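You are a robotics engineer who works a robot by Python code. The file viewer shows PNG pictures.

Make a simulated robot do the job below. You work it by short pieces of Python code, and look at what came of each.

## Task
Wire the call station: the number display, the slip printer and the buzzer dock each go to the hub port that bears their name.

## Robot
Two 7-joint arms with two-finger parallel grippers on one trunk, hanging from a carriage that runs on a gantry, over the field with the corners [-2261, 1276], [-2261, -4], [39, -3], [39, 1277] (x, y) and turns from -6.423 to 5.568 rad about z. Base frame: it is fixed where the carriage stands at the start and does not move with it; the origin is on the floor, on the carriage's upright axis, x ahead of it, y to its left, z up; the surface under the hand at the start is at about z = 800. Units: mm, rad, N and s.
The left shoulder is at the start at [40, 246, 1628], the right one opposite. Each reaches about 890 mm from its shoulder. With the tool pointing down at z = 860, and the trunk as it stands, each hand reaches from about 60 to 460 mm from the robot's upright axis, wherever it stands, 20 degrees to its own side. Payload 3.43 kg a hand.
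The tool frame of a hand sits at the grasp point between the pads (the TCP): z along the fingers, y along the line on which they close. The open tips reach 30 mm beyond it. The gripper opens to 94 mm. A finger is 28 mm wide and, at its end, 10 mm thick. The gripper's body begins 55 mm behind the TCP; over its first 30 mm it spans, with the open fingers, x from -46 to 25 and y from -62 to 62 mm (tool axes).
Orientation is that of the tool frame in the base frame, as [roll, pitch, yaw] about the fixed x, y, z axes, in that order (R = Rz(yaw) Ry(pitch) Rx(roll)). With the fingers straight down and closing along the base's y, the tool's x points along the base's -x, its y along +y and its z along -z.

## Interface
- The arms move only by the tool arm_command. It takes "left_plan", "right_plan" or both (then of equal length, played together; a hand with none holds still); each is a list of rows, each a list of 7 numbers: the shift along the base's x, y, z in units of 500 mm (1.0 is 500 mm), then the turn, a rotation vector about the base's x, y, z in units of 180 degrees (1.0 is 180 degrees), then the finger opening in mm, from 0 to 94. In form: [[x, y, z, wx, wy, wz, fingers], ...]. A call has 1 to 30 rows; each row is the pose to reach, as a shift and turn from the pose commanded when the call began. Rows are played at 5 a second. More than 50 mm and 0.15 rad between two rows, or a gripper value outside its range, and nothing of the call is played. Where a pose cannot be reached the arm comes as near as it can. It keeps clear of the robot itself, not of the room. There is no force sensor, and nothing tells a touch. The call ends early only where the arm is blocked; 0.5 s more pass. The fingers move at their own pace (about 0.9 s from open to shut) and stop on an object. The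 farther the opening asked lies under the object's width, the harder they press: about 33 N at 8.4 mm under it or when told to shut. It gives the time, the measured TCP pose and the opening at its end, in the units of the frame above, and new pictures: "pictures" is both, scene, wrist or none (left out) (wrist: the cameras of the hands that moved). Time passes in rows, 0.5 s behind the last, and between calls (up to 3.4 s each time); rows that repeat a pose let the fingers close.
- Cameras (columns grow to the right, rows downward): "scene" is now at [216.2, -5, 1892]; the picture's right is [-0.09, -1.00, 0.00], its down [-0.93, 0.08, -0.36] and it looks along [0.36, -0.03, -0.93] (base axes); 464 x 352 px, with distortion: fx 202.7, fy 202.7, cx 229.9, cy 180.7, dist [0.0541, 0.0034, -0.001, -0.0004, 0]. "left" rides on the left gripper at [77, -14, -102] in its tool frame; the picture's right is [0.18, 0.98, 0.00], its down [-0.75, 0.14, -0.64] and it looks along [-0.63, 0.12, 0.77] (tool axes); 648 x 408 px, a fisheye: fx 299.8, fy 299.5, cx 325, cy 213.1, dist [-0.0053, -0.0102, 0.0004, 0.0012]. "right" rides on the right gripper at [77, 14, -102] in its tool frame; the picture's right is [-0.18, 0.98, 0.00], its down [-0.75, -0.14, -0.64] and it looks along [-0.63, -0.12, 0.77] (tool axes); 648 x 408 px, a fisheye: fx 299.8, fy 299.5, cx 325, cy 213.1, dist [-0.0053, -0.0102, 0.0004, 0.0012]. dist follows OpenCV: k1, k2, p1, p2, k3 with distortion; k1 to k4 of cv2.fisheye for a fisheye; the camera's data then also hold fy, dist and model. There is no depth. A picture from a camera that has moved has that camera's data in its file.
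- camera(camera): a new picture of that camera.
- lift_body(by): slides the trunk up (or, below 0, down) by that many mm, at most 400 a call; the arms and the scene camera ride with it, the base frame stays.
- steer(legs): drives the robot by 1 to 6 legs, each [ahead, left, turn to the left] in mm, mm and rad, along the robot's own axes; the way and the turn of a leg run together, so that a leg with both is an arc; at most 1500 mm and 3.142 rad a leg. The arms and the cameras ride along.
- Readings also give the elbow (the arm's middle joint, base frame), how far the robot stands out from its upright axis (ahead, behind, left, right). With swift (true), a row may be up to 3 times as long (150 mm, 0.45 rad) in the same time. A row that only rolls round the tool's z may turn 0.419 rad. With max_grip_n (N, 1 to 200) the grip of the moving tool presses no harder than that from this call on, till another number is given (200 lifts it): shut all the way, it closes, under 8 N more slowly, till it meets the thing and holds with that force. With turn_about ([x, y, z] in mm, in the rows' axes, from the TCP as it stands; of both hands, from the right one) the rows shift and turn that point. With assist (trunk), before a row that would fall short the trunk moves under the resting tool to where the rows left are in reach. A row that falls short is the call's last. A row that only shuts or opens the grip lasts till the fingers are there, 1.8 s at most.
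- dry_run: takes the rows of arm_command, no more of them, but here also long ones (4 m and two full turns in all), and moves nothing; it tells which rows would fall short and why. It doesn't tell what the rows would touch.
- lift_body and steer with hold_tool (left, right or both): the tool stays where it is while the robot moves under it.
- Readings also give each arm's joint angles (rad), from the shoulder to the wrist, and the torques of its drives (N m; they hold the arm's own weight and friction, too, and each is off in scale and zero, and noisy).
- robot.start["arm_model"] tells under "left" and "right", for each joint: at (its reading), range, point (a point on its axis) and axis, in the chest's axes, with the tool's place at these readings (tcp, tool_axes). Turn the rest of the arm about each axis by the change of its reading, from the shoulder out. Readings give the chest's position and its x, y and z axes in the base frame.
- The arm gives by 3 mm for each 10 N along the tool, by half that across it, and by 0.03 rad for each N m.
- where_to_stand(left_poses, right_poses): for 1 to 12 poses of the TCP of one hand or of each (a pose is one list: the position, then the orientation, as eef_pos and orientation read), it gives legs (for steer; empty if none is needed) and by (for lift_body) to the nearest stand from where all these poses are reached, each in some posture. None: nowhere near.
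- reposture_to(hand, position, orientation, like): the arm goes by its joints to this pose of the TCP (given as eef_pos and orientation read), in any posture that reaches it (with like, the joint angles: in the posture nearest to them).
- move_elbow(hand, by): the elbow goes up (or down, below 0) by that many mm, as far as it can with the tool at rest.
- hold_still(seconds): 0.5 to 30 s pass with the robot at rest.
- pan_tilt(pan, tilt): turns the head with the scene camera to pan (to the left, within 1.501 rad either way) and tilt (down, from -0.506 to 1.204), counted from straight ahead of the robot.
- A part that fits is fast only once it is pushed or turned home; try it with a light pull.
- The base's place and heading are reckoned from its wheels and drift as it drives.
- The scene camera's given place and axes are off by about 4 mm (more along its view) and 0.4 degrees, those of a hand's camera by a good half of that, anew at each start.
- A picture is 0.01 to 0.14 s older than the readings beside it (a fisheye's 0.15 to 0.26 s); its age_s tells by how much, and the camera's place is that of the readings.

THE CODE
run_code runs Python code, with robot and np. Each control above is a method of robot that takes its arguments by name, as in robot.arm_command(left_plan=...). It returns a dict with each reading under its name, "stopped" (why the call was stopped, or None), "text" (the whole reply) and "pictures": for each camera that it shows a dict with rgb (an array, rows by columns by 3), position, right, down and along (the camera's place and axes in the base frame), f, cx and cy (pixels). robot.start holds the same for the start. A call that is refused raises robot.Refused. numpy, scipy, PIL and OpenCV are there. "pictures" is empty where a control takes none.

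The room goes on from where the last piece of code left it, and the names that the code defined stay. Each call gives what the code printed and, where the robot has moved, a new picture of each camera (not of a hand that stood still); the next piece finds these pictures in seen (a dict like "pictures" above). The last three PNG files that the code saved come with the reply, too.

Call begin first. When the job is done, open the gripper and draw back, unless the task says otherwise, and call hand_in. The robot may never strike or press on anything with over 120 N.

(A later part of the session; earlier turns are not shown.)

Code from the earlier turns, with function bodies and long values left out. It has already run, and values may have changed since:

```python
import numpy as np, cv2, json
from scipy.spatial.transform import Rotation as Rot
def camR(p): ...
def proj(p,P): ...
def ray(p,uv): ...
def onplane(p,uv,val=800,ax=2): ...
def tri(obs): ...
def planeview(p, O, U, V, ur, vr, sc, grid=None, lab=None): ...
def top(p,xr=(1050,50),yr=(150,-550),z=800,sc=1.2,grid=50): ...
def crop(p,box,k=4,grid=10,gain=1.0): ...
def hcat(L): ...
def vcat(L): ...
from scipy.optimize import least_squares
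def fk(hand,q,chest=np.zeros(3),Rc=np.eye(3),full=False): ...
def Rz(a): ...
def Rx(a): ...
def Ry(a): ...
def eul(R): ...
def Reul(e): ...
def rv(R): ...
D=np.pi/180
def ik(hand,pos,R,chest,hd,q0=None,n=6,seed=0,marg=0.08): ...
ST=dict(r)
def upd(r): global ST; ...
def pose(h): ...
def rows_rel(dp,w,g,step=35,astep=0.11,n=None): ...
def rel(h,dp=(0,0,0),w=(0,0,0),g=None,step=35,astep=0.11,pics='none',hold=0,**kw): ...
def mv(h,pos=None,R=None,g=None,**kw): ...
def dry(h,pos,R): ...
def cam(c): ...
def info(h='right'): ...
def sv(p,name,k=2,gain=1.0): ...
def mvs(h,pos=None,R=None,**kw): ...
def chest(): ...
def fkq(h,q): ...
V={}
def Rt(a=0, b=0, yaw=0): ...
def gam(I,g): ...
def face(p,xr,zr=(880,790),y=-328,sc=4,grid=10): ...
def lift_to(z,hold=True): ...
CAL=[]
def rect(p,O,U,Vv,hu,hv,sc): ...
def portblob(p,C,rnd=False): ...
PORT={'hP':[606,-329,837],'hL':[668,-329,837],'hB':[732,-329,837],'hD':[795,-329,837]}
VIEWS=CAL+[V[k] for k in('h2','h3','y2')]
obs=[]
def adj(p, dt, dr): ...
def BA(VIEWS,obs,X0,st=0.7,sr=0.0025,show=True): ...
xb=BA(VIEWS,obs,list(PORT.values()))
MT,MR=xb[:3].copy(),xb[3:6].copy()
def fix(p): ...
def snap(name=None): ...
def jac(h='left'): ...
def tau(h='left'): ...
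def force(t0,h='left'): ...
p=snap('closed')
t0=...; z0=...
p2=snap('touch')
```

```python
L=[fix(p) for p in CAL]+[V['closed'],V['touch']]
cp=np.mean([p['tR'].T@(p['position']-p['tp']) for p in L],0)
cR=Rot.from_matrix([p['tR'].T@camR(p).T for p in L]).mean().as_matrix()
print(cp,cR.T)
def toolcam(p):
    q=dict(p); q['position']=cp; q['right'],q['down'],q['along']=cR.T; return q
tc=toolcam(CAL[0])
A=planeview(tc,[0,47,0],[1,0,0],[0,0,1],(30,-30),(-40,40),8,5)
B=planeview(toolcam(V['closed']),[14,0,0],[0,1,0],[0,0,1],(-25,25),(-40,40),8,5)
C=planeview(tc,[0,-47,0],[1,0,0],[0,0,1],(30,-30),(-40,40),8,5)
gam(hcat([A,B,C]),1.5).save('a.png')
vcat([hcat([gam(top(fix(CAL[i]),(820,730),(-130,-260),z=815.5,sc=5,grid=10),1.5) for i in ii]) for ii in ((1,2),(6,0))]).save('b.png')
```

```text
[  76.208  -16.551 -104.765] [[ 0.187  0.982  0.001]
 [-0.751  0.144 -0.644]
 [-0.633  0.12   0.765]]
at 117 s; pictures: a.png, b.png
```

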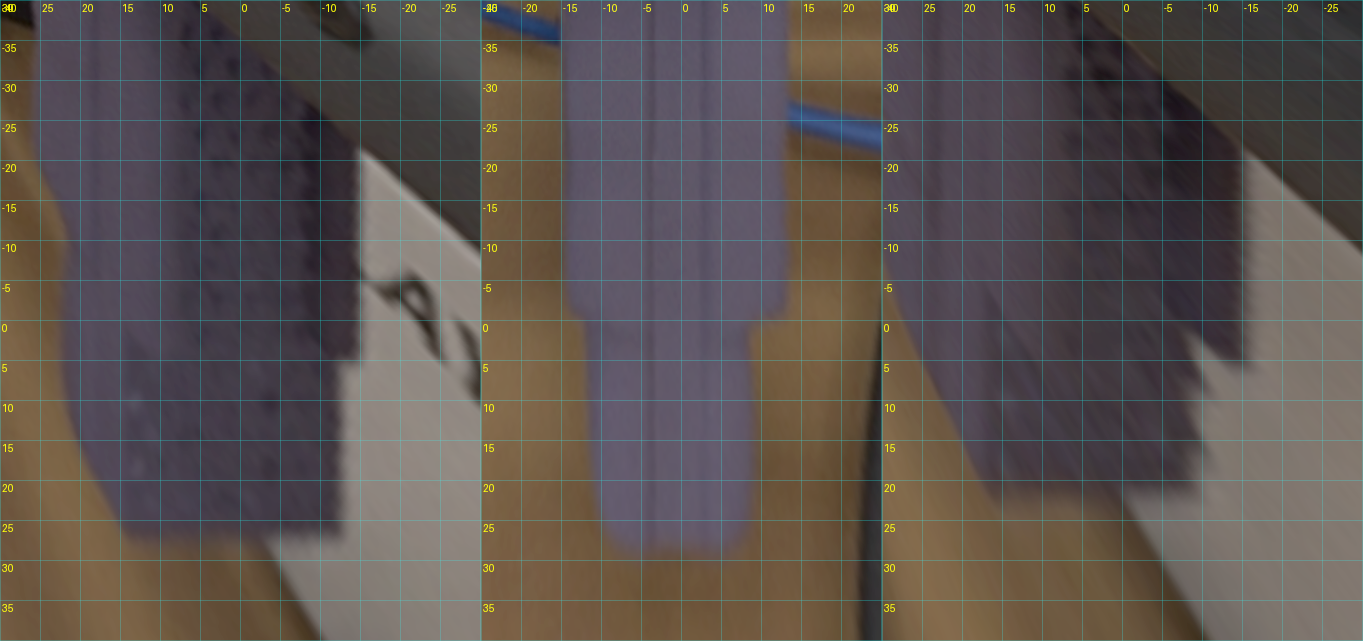

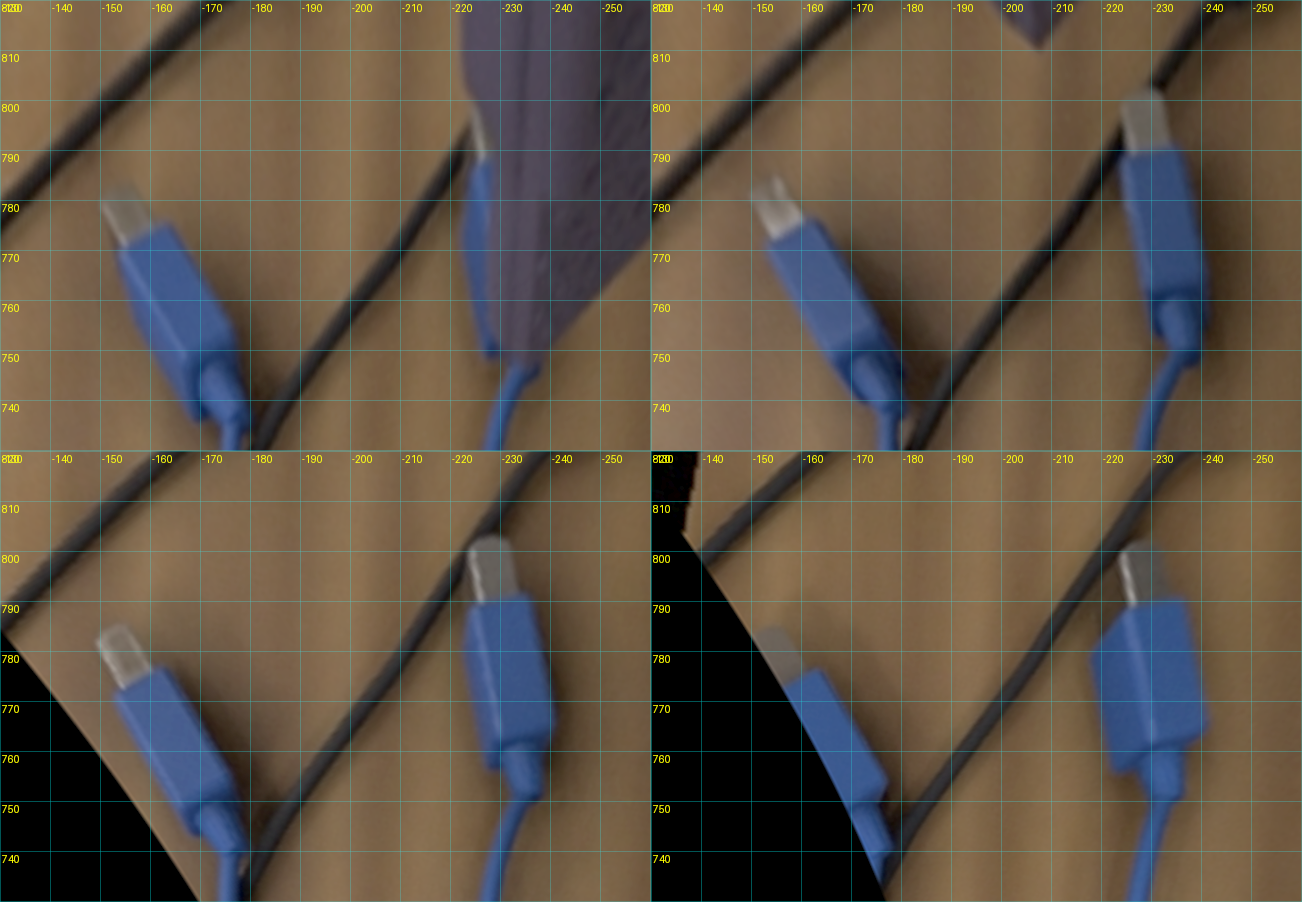

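```python
dt_tool=np.array([76.5,-15.5,-103.2])-cp
MT=MT+cR.T@dt_tool; cp=cp+dt_tool
def refit(VIEWS,obs,X0):
    nv=len(VIEWS);npnt=len(X0)
    def f(x):
        X=x[3:3+3*npnt].reshape(-1,3); e=x[3+3*npnt:].reshape(nv,6)
        qs=[adj(p,MT+e[i,:3],x[:3]+e[i,3:]) for i,p in enumerate(VIEWS)]
        r=[(proj(qs[i],X[j])-uv)/0.25 for i,j,uv in obs]
        return np.r_[np.concatenate(r),x[:3]/0.004,(e[:,:3]/0.7).ravel(),(e[:,3:]/0.0025).ravel()]
    r=least_squares(f,np.r_[np.zeros(3),np.array(X0,float).ravel(),np.zeros(6*nv)],x_scale='jac'); print(2*r.cost,r.x[:3]*1000); return r.x
x=refit(VIEWS,obs,list(PORT.values())); print(MT,x[3:15].reshape(4,3))
MR=x[:3].copy()
for k,X in zip(list(PORT),x[3:15].reshape(4,3)): PORT[k]=X
L=[fix(p) for p in CAL]
cR=Rot.from_matrix([p['tR'].T@camR(p).T for p in L]).mean().as_matrix()
def Ryaw(deg,a=0,b=0): return Rt(a,b,deg+90)    # plug nose heading deg (0=+x, -90=-y)
print(Ryaw(9)[:,0])
def toolview(p,z,xr=(50,-50),yr=(-35,35),sc=8,g=1.4,grid=10): return gam(planeview(toolcam(p),[0,0,z],[0,1,0],[1,0,0],yr,xr,sc,grid),g)
def settle(h,pos,R,tol=1.2,n=2,**kw):
    mvs(h,pos,R,hold=1,**kw)
    for _ in range(n):
        p,Rc=pose(h)
        if np.linalg.norm(p-pos)<tol*1.5 and np.linalg.norm(rv(R@Rc.T))<0.008: break
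        rel(h,(np.array(pos)-p)*0.7,rv(R@Rc.T)*0.7,hold=1)
mvs('left',[720,-200,875],Ryaw(-40),g=32)
lift_to(1370)
settle('left',np.array([775,-231.5,862.]),Ryaw(9)); info('left')
p=snap('bA1')
hcat([toolview(p,862-816),gam(top(p,(820,730),(-190,-270),z=816,sc=8,grid=10),1.5)]).save('a.png')
```

```text
20.897390080004122 [-4.08  -2.207 -3.168]
[-0.074  0.549 -0.945] [[ 606.343 -326.815  839.81 ]
 [ 668.533 -327.149  839.808]
 [ 730.757 -327.501  839.486]
 [ 793.126 -327.658  839.478]]
[-0.988 -0.156  0.   ]
left [ 774.4 -231.2  862.7] eul [ 180.     0.  -171.4] gap 32.2 q [0.157, 0.387, 1.178, 1.175, -0.077, -1.59, 0.593] elb [440.6, -99.1, 1076.5] chest [38.5, 5.0, 1372.8] t 122.8
at 123 s; pictures: scene, right, left, a.png
```

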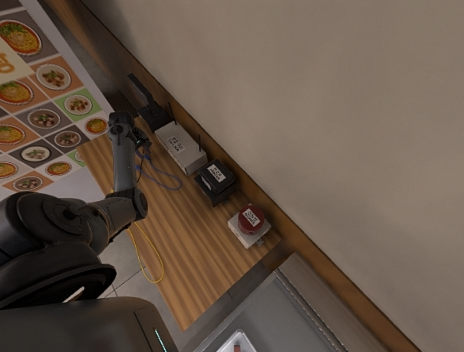

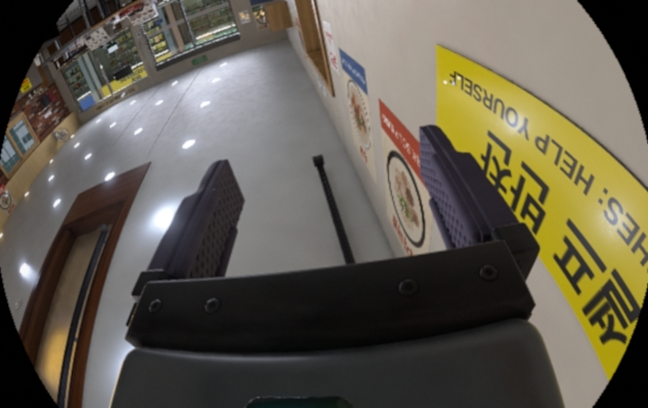

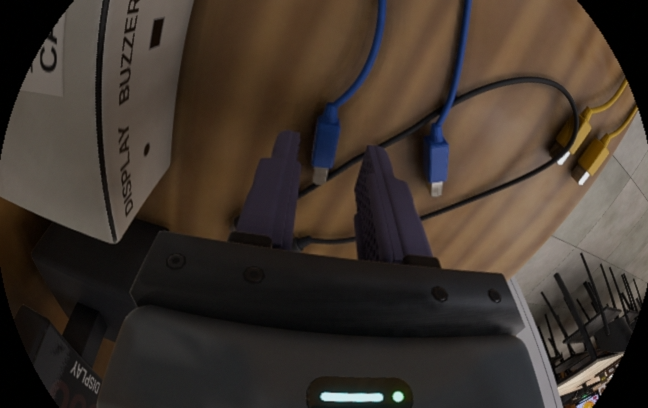

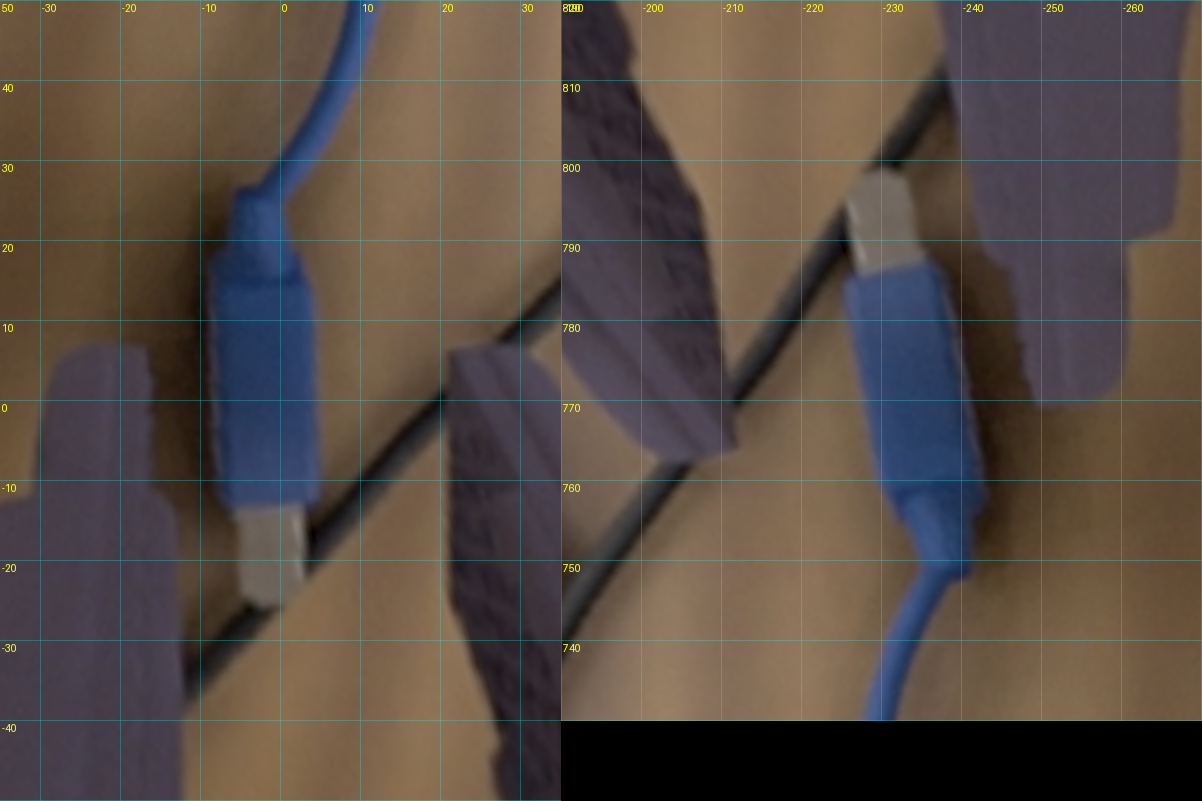

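```python
settle('left',np.array([772.5,-233.3,840.]),Ryaw(10.5),step=12); info('left')
p1=snap()
rel('left',g=0,hold=5); info('left')
p2=snap()
rel('left',[0,0,45],step=12); info('left')
p3=snap()
hcat([toolview(q,24,sc=7) for q in (p1,p2,p3)]).save('a.png')
```

```text
mv err [-1.4  1.7  2.9] [ 0.001  0.    -0.001]
left [ 773.2 -234.4  841.2] eul [-180.     0.  -169.4] gap 32.2 q [0.157, 0.387, 1.168, 1.114, -0.054, -1.532, 0.614] elb [441.7, -98.3, 1075.3] chest [38.5, 4.9, 1372.8] t 124.2
left [ 773.2 -234.4  841.1] eul [-180.     0.  -169.4] gap 11.8 q [0.157, 0.387, 1.168, 1.114, -0.054, -1.531, 0.614] elb [441.7, -98.3, 1075.3] chest [38.6, 4.9, 1372.8] t 126.0
left [ 773.1 -231.4  885.4] eul [-180.     0.  -169.4] gap 11.8 q [0.157, 0.377, 1.176, 1.251, -0.052, -1.66, 0.606] elb [437.5, -98.1, 1074.8] chest [38.6, 4.9, 1372.8] t 127.2
at 127 s; pictures: scene, left, a.png
```

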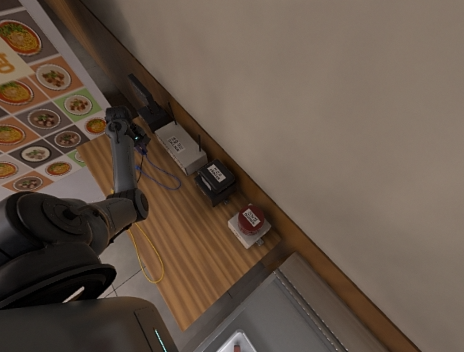

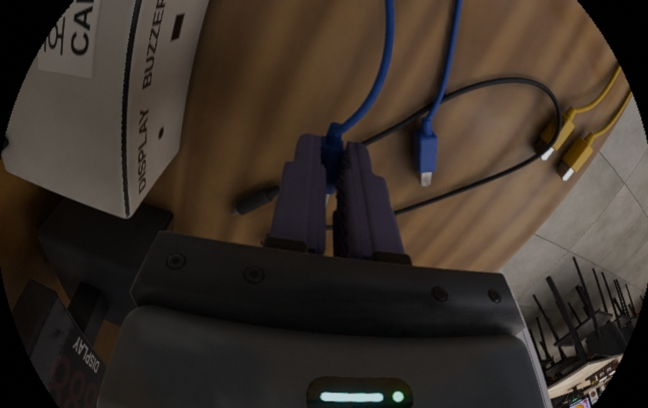

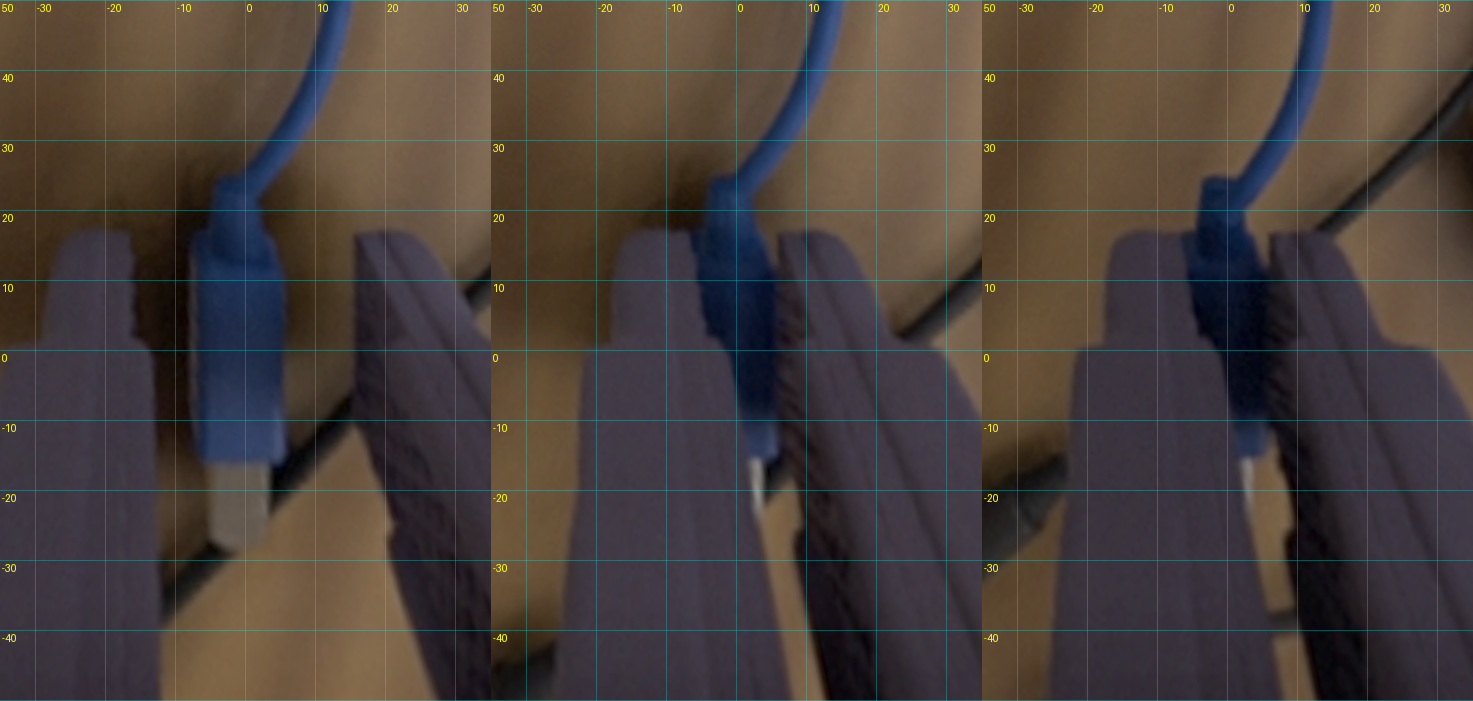

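```python
def scene(name='s.png',xr=(1050,100),yr=(100,-450)):
    p=cam('scene'); V['scene']=p
    return top(p,xr,yr,z=803,sc=1.0,grid=50)
mvs('left',[650,-235,880],Ryaw(-60),step=20); info('left')
lift_to(1500); info('left')
mvs('left',[490,-225,860],Ryaw(-90),step=20); info('left')
print(dry('left',[490,-225,850],Ryaw(-90,0,55)))
scene().save('a.png')
```

```text
left [ 649.8 -237.   880.4] eul [-179.9   -0.1  120.3] gap 11.8 q [0.063, 0.051, 1.134, 1.679, -0.188, -1.758, -0.415] elb [331.7, -69.2, 1038.0] chest [39.8, 4.9, 1371.9] t 130.6
left [ 649.9 -237.   880.4] eul [180.   -0.1 120. ] gap 11.8 q [0.031, 0.101, 1.073, 1.288, -0.12, -1.393, -0.429] elb [344.8, -62.8, 1167.4] chest [38.6, 4.8, 1498.9] t 133.2
left [ 489.5 -225.6  861.3] eul [-179.8    0.1   90.3] gap 11.8 q [-0.236, -0.164, 0.803, 1.62, -0.264, -1.333, -0.548] elb [250.4, 20.3, 1165.7] chest [38.6, 4.8, 1498.9] t 135.5
every row is in reach
at 136 s; pictures: scene, right, left, a.png
```

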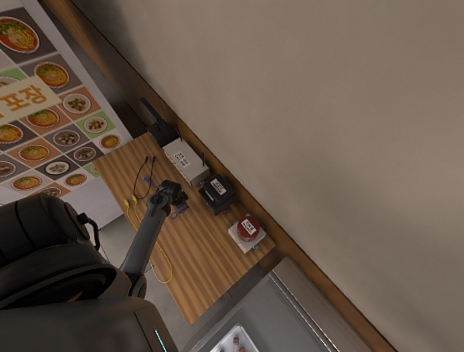

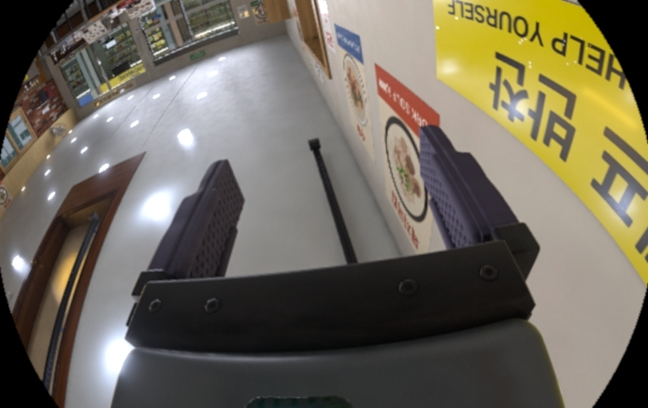

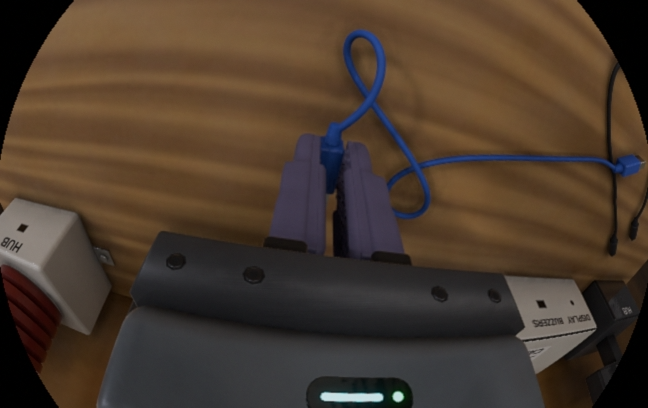

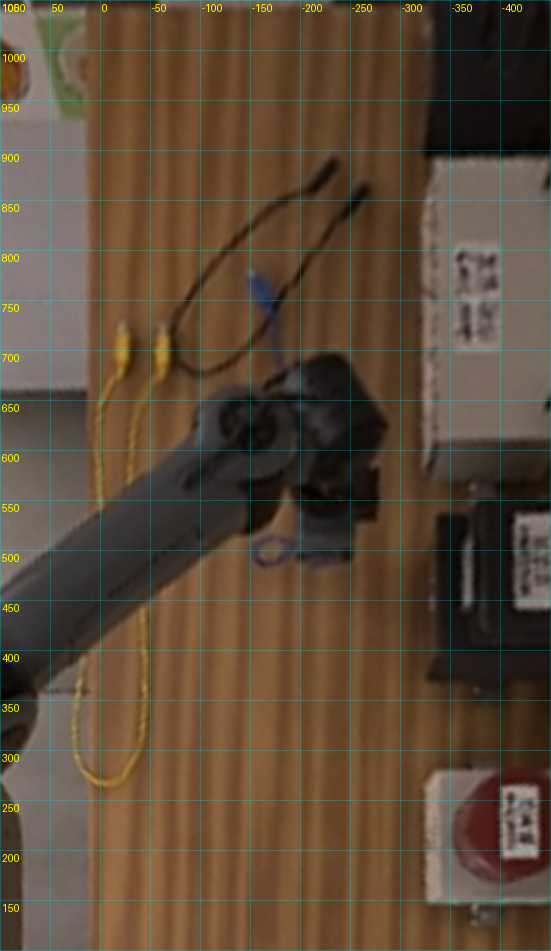

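```python
lift_to(1540)
mvs('left',[380,-235,880],Ryaw(-90),step=15); info('left')
p=snap(); sv(p,'b.png',gain=1.3)
scene().save('a.png')
```

```text
left [ 381.4 -234.3  879.7] eul [-179.9    0.1   90. ] gap 11.8 q [-0.391, -0.182, 0.419, 1.667, -0.014, -1.237, -0.44] elb [233.8, 64.4, 1218.7] chest [39.1, 5.0, 1539.0] t 139.0
at 139 s; pictures: scene, right, left, b.png, a.png
```

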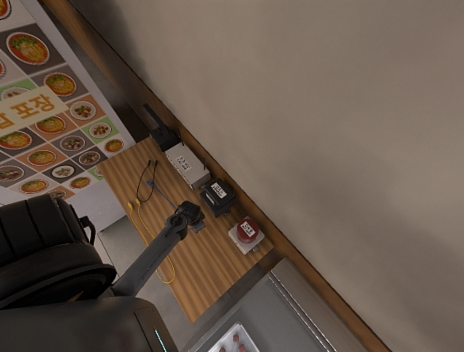

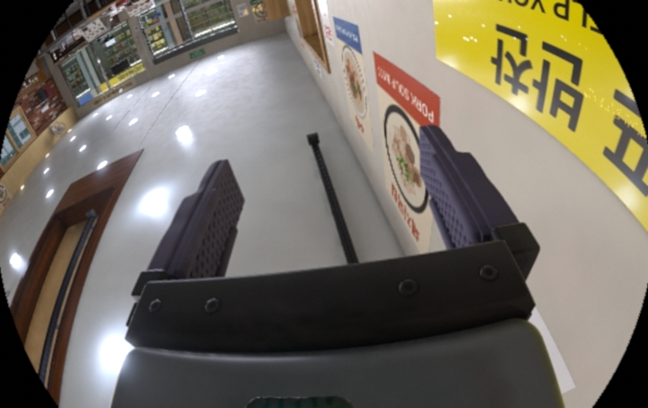

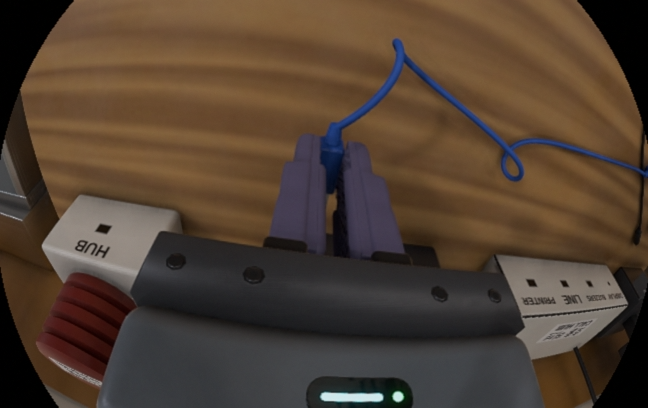

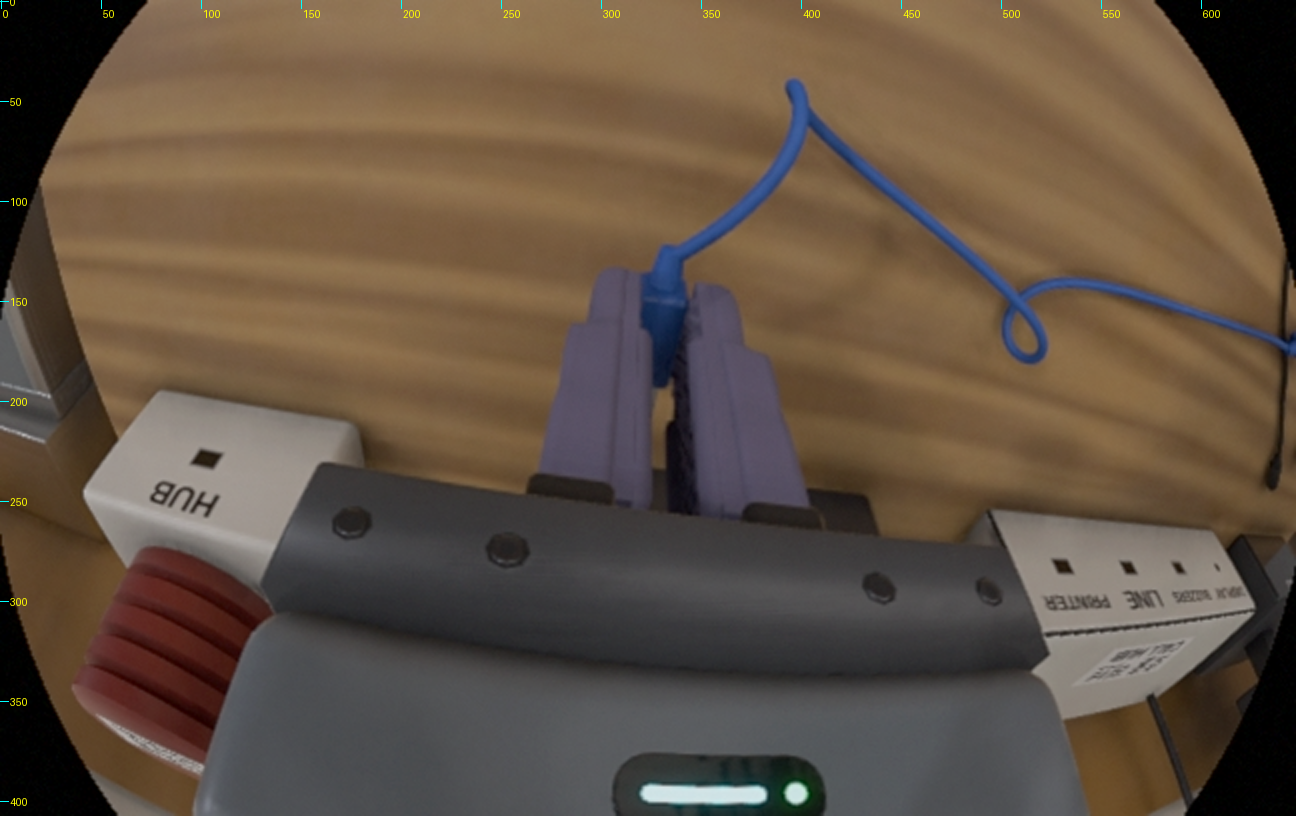

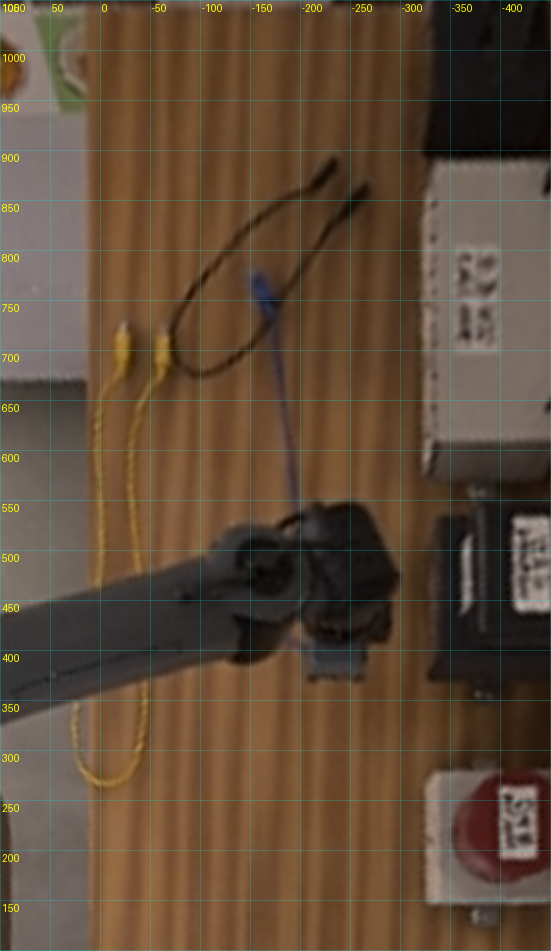

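```python
mvs('left',[450,-225,865],Ryaw(-90),step=15)
Rr=Ryaw(-90,0,55)
print(dry('left',[440,-225,840],Rr))
mvs('left',[445,-225,865],Rr,astep=0.08); info('left')
settle('left',np.array([440,-225,839.]),Rr,step=10); info('left')
p=snap(); sv(p,'a.png',gain=1.3)
```

```text
every row is in reach
left [ 443.7 -222.8  865.4] eul [125.    0.2  90. ] gap 11.8 q [-0.143, 0.127, -0.522, 0.981, 1.393, -0.805, -0.552] elb [313.2, -16.9, 1200.3] chest [40.0, 3.8, 1540.3] t 143.7
left [ 440.6 -225.   838.1] eul [124.7  -0.3  89.8] gap 11.8 q [-0.08, 0.075, -0.501, 0.794, 1.295, -0.754, -0.426] elb [293.1, -36.0, 1199.6] chest [39.8, 3.7, 1540.3] t 145.4
at 145 s; pictures: scene, left, a.png
```

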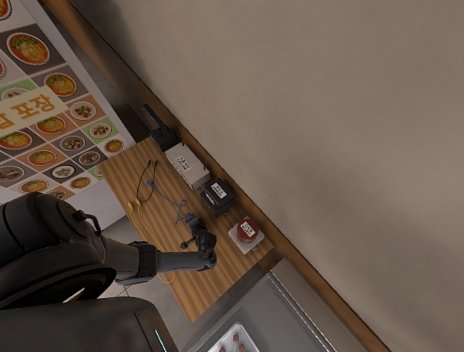

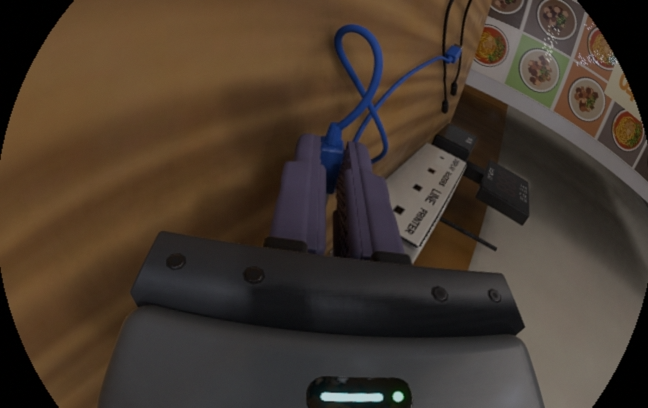

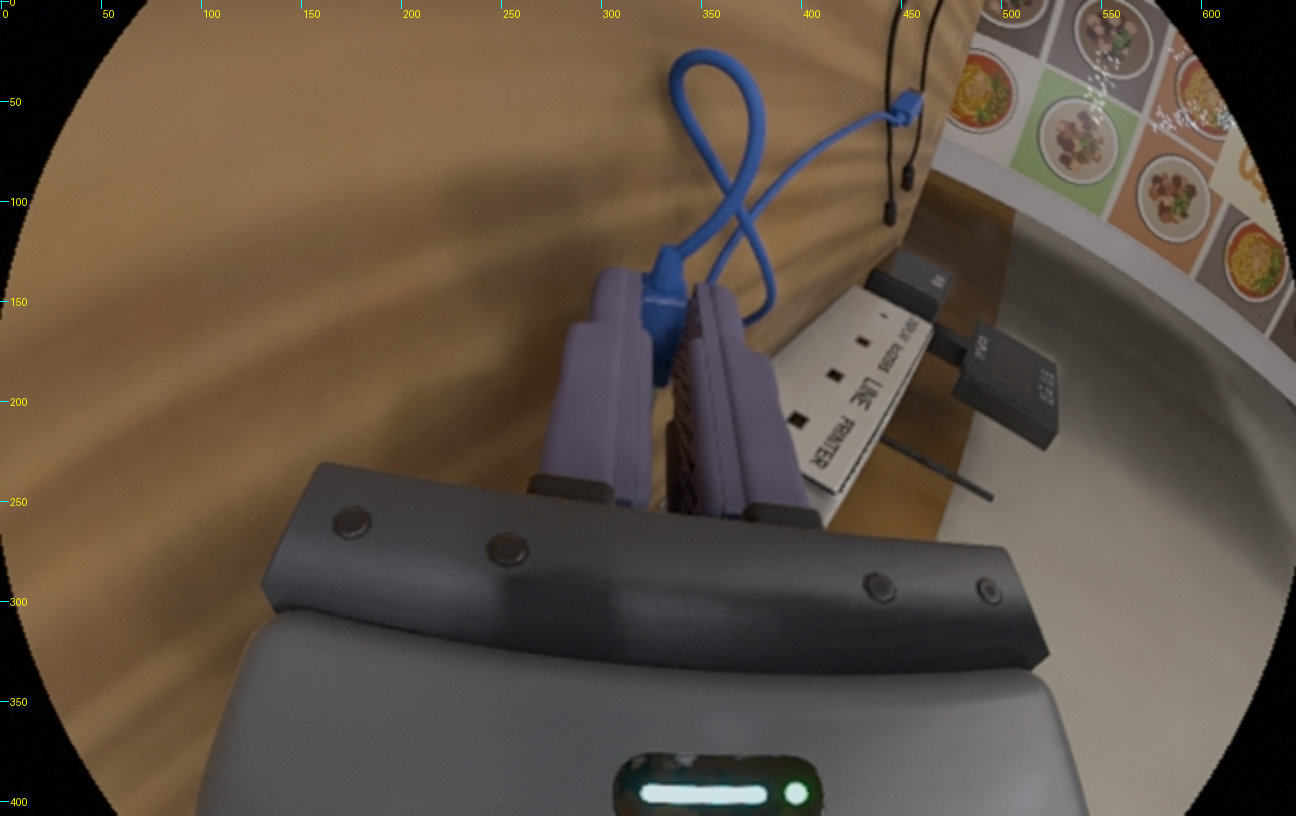

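```python
def touchdown(zmin,stepz=1.5,thr=5,verbose=True):
    t0=None
    for i in range(20):
        rel('left',[0,0,-stepz],hold=1)
        if t0 is None: t0=tau(); z0=ST['left_eef_pos'][2]
        F=force(t0); lag=ST['left_eef_pos'][2]-(z0-stepz*i)
        if verbose: print(i,ST['left_eef_pos'],np.round(F,1),round(lag,1))
        if F[2]<-thr or lag>3.5 or z0-stepz*i<zmin: break
    return lag
lag=touchdown(826)
p1=snap()
Rn=pose('left')[1]
rel('left',np.array([0,0,max(lag,0)*0.8])+Rn[:,1]*2.5,g=17.5,hold=4); info('left')
p2=snap()
rel('left',[-22,0,1],step=3); info('left')
p3=snap()
hcat([crop(q,(260,20,420,240),4,20,1.3) for q in (p1,p2,p3)]).save('a.png')
```

```text
0 [441.3, -223.7, 837.7] [0. 0. 0.] 0.0
1 [441.4, -225.0, 835.8] [-0.2  0.2  0.2] -0.4
2 [441.5, -224.4, 834.9] [-0.2  0.5  0.2] 0.2
3 [440.8, -223.9, 832.2] [ 0.3 -0.   0.1] -1.0
4 [441.0, -225.0, 830.9] [-0.   0.4  0.5] -0.8
5 [440.6, -224.4, 830.1] [ 0.5 -0.4 -4.3] -0.1
6 [440.5, -224.3, 830.0] [ 0.5 -1.3 -7.7] 1.3
left [ 443.  -225.1  833. ] eul [124.7  -0.3  90. ] gap 17.1 q [-0.066, 0.066, -0.492, 0.752, 1.269, -0.74, -0.396] elb [291.2, -41.1, 1202.3] chest [39.9, 3.7, 1540.3] t 150.0
left [ 421.5 -225.2  831.9] eul [125.   0.  90.] gap 17.9 q [-0.054, 0.028, -0.506, 0.731, 1.3, -0.733, -0.401] elb [278.8, -45.9, 1200.3] chest [39.8, 3.7, 1540.2] t 152.1
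at 152 s; pictures: scene, left, a.png
```

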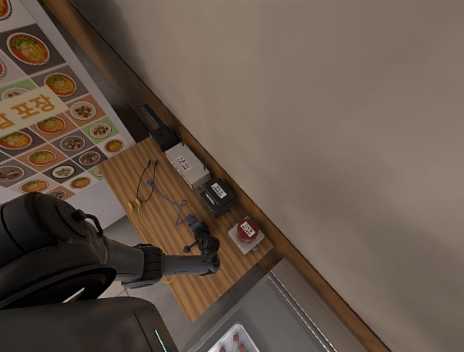

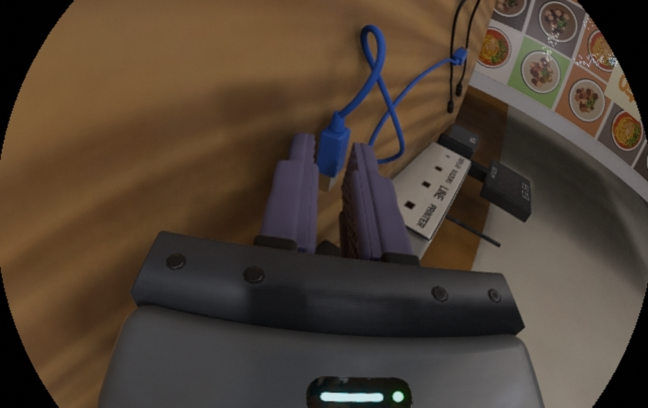

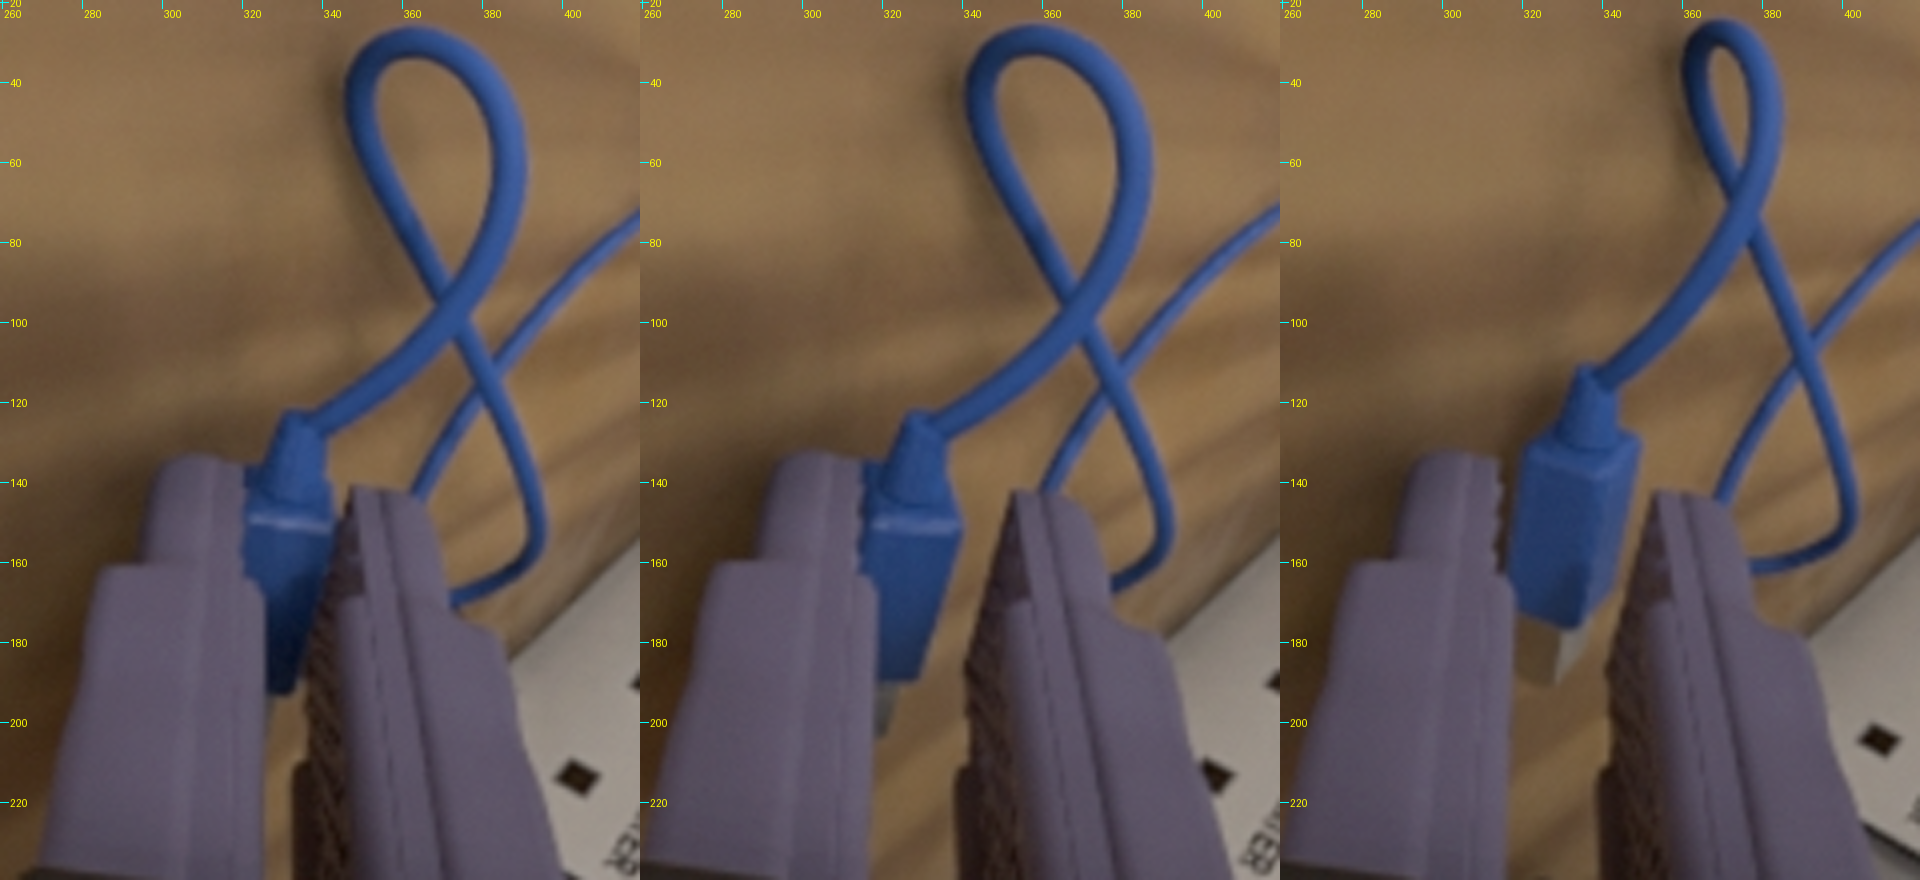

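```python
rel('left',[-8,0,35],step=15)
mvs('left',[455,-222,868],Ryaw(-90),g=36,astep=0.09); info('left')
p=snap('bA2')
hcat([toolview(p,ST['left_eef_pos'][2]-813),gam(top(p,(500,420),(-170,-270),z=813,sc=8,grid=10),1.5)]).save('a.png')
```

```text
left [ 452.8 -221.9  866.7] eul [-179.9    0.    90. ] gap 36.0 q [-0.288, -0.162, 0.668, 1.548, -0.164, -1.218, -0.524] elb [251.9, 36.5, 1210.4] chest [39.8, 3.7, 1540.8] t 155.7
at 156 s; pictures: scene, left, a.png
```

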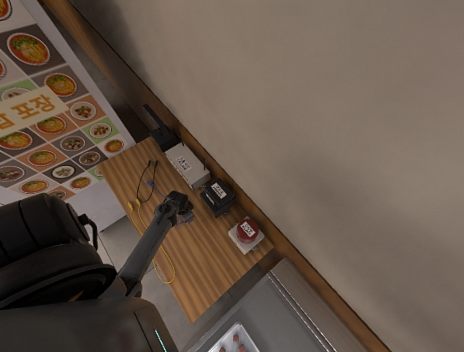

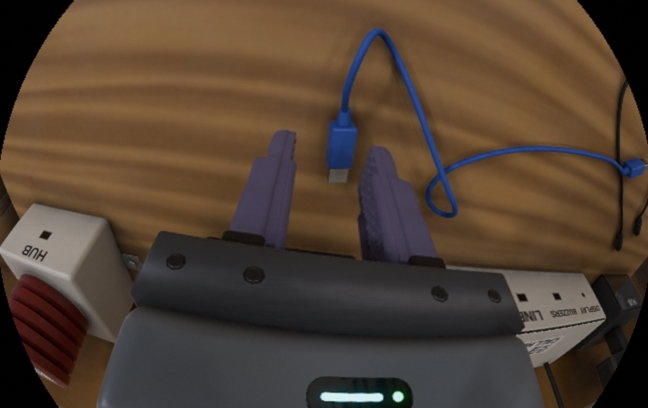

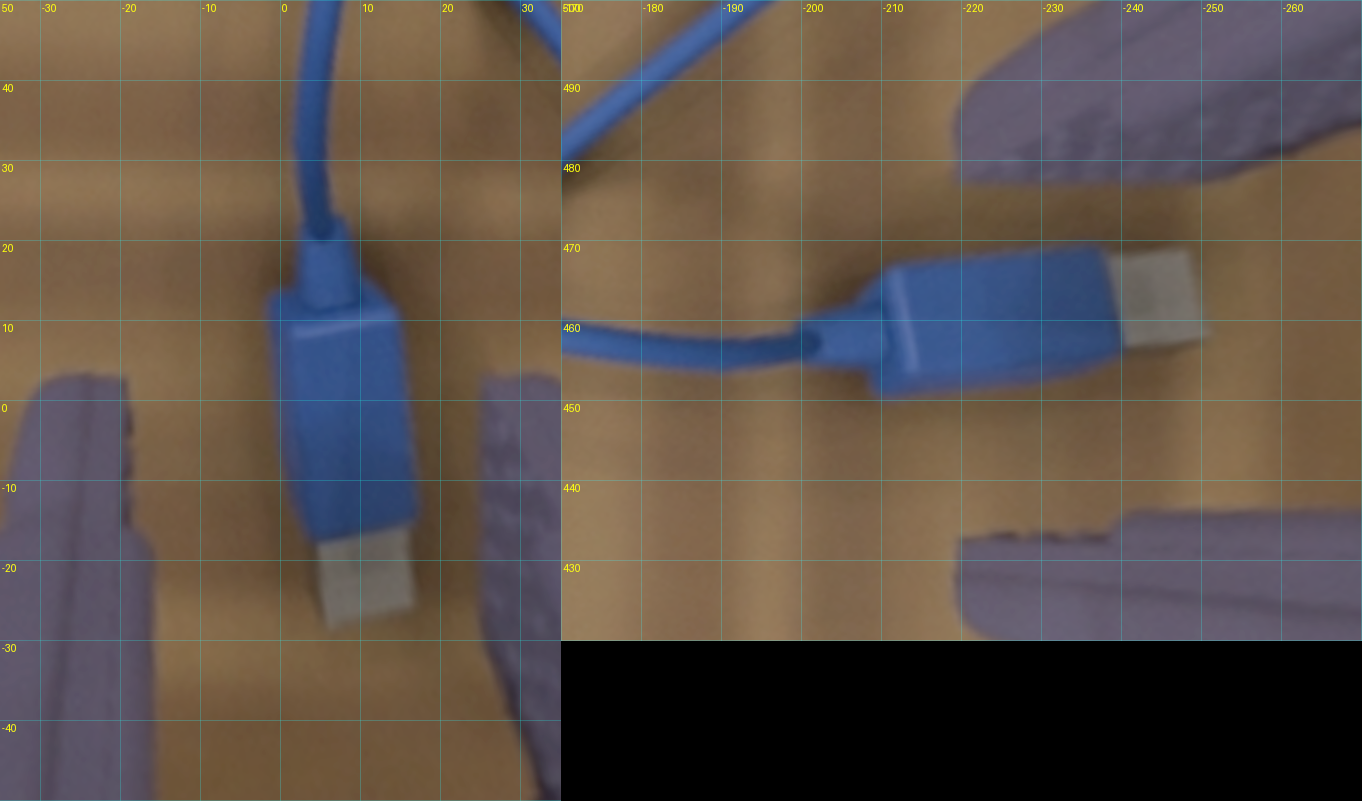

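```python
h1,h3=fix(V['h1']),fix(V['h3'])
for a,b in (((27,266),(27,224)),((60,279),(69,235)),((46,309),(58,279)),((12,294),(18,260))): print(tri([(h1,a),(h3,b)]))
def grip_pose(front,head,a=20,back=4,clear=1.2,zt=801):
    # front: xy of the body's front face centre; the fingers' front corner stays 'back' mm behind it
    d=np.array([np.cos(head*D),np.sin(head*D),0]); ahead=30*np.sin(a*D)+14*np.cos(a*D)
    P=np.array([front[0],front[1],0])-d*(back+ahead); P[2]=zt+clear+30*np.cos(a*D)+14*np.sin(a*D)
    return P,Ryaw(head,a)
def plugview(p,front,head,z,sc=9,g=1.5,r=(-45,20),w=22):
    d=np.array([np.cos(head*D),np.sin(head*D),0]); n=np.array([-d[1],d[0],0])
    return gam(planeview(p,[front[0],front[1],z],n,d,(-w,w),r,sc,5),g)   # right = to the plug's left (+n), down = toward the nose
P,R=grip_pose((463,-239),-84); print(P)
settle('left',P+[0,0,16],R,g=32); info('left')
p=snap('bA3'); plugview(p,(463,-239),-84,813).save('a.png')
```

```text
(array([ 406.759, -345.356,  893.48 ]), [array([-1.2, -1. ]), array([1.6, 0.8])])
(array([ 460.998, -351.049,  890.343]), [array([-0.3, -0.1]), array([0.3, 0.1])])
(array([ 468.566, -345.789,  928.886]), [array([-0.4, -0.1]), array([0.4, 0. ])])
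(array([ 386.946, -364.622,  925.545]), [array([-0.7, -0.4]), array([0.8, 0.2])])
[ 460.134 -211.734  835.179]
left [ 460.2 -212.1  851.6] eul [-180.    20.1   96.1] gap 31.5 q [-0.356, -0.213, 0.846, 1.501, -0.515, -0.768, -0.307] elb [236.5, 64.0, 1218.8] chest [39.8, 3.7, 1540.3] t 157.5
at 158 s; pictures: scene, left, a.png
```

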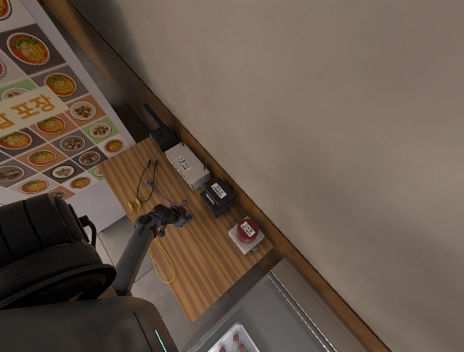

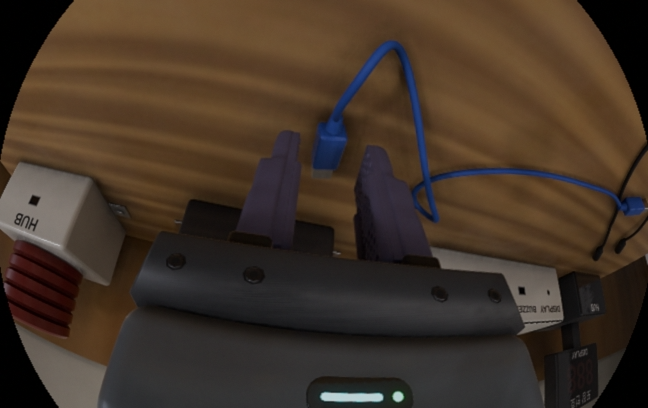

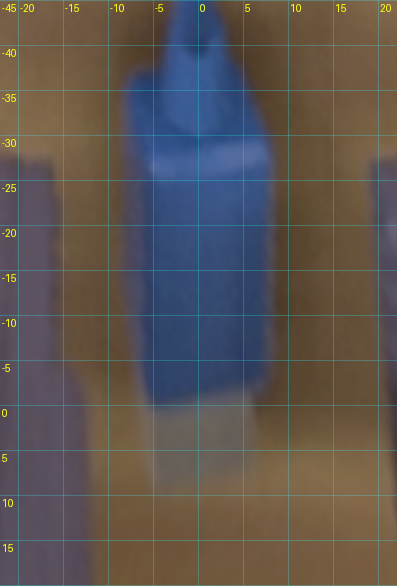

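```python
P,R=grip_pose((463,-238.2),-84)
settle('left',P,R,step=8); info('left')
p1=snap()
rel('left',g=0,hold=5); info('left')
p2=snap('bA4')
rel('left',[0,0,39],step=10); info('left')
p3=snap('bA5')
hcat([crop(q,(290,100,380,210),7,10,1.6) for q in (p1,p2,p3)]).save('a.png')
```

```text
left [ 460.3 -211.   834. ] eul [-179.8   20.    96.1] gap 31.5 q [-0.344, -0.192, 0.833, 1.428, -0.485, -0.723, -0.332] elb [246.0, 56.2, 1216.8] chest [39.8, 3.7, 1540.3] t 158.6
left [ 460.4 -211.1  834. ] eul [-179.9   20.    96.1] gap 14.0 q [-0.344, -0.192, 0.833, 1.429, -0.485, -0.723, -0.332] elb [246.0, 56.2, 1216.8] chest [39.9, 3.7, 1540.3] t 160.6
left [ 460.6 -209.5  874.8] eul [-179.9   20.    96. ] gap 13.9 q [-0.415, -0.199, 0.805, 1.595, -0.565, -0.798, -0.197] elb [240.9, 80.6, 1221.4] chest [39.9, 3.7, 1540.5] t 161.9
at 162 s; pictures: scene, left, a.png
```

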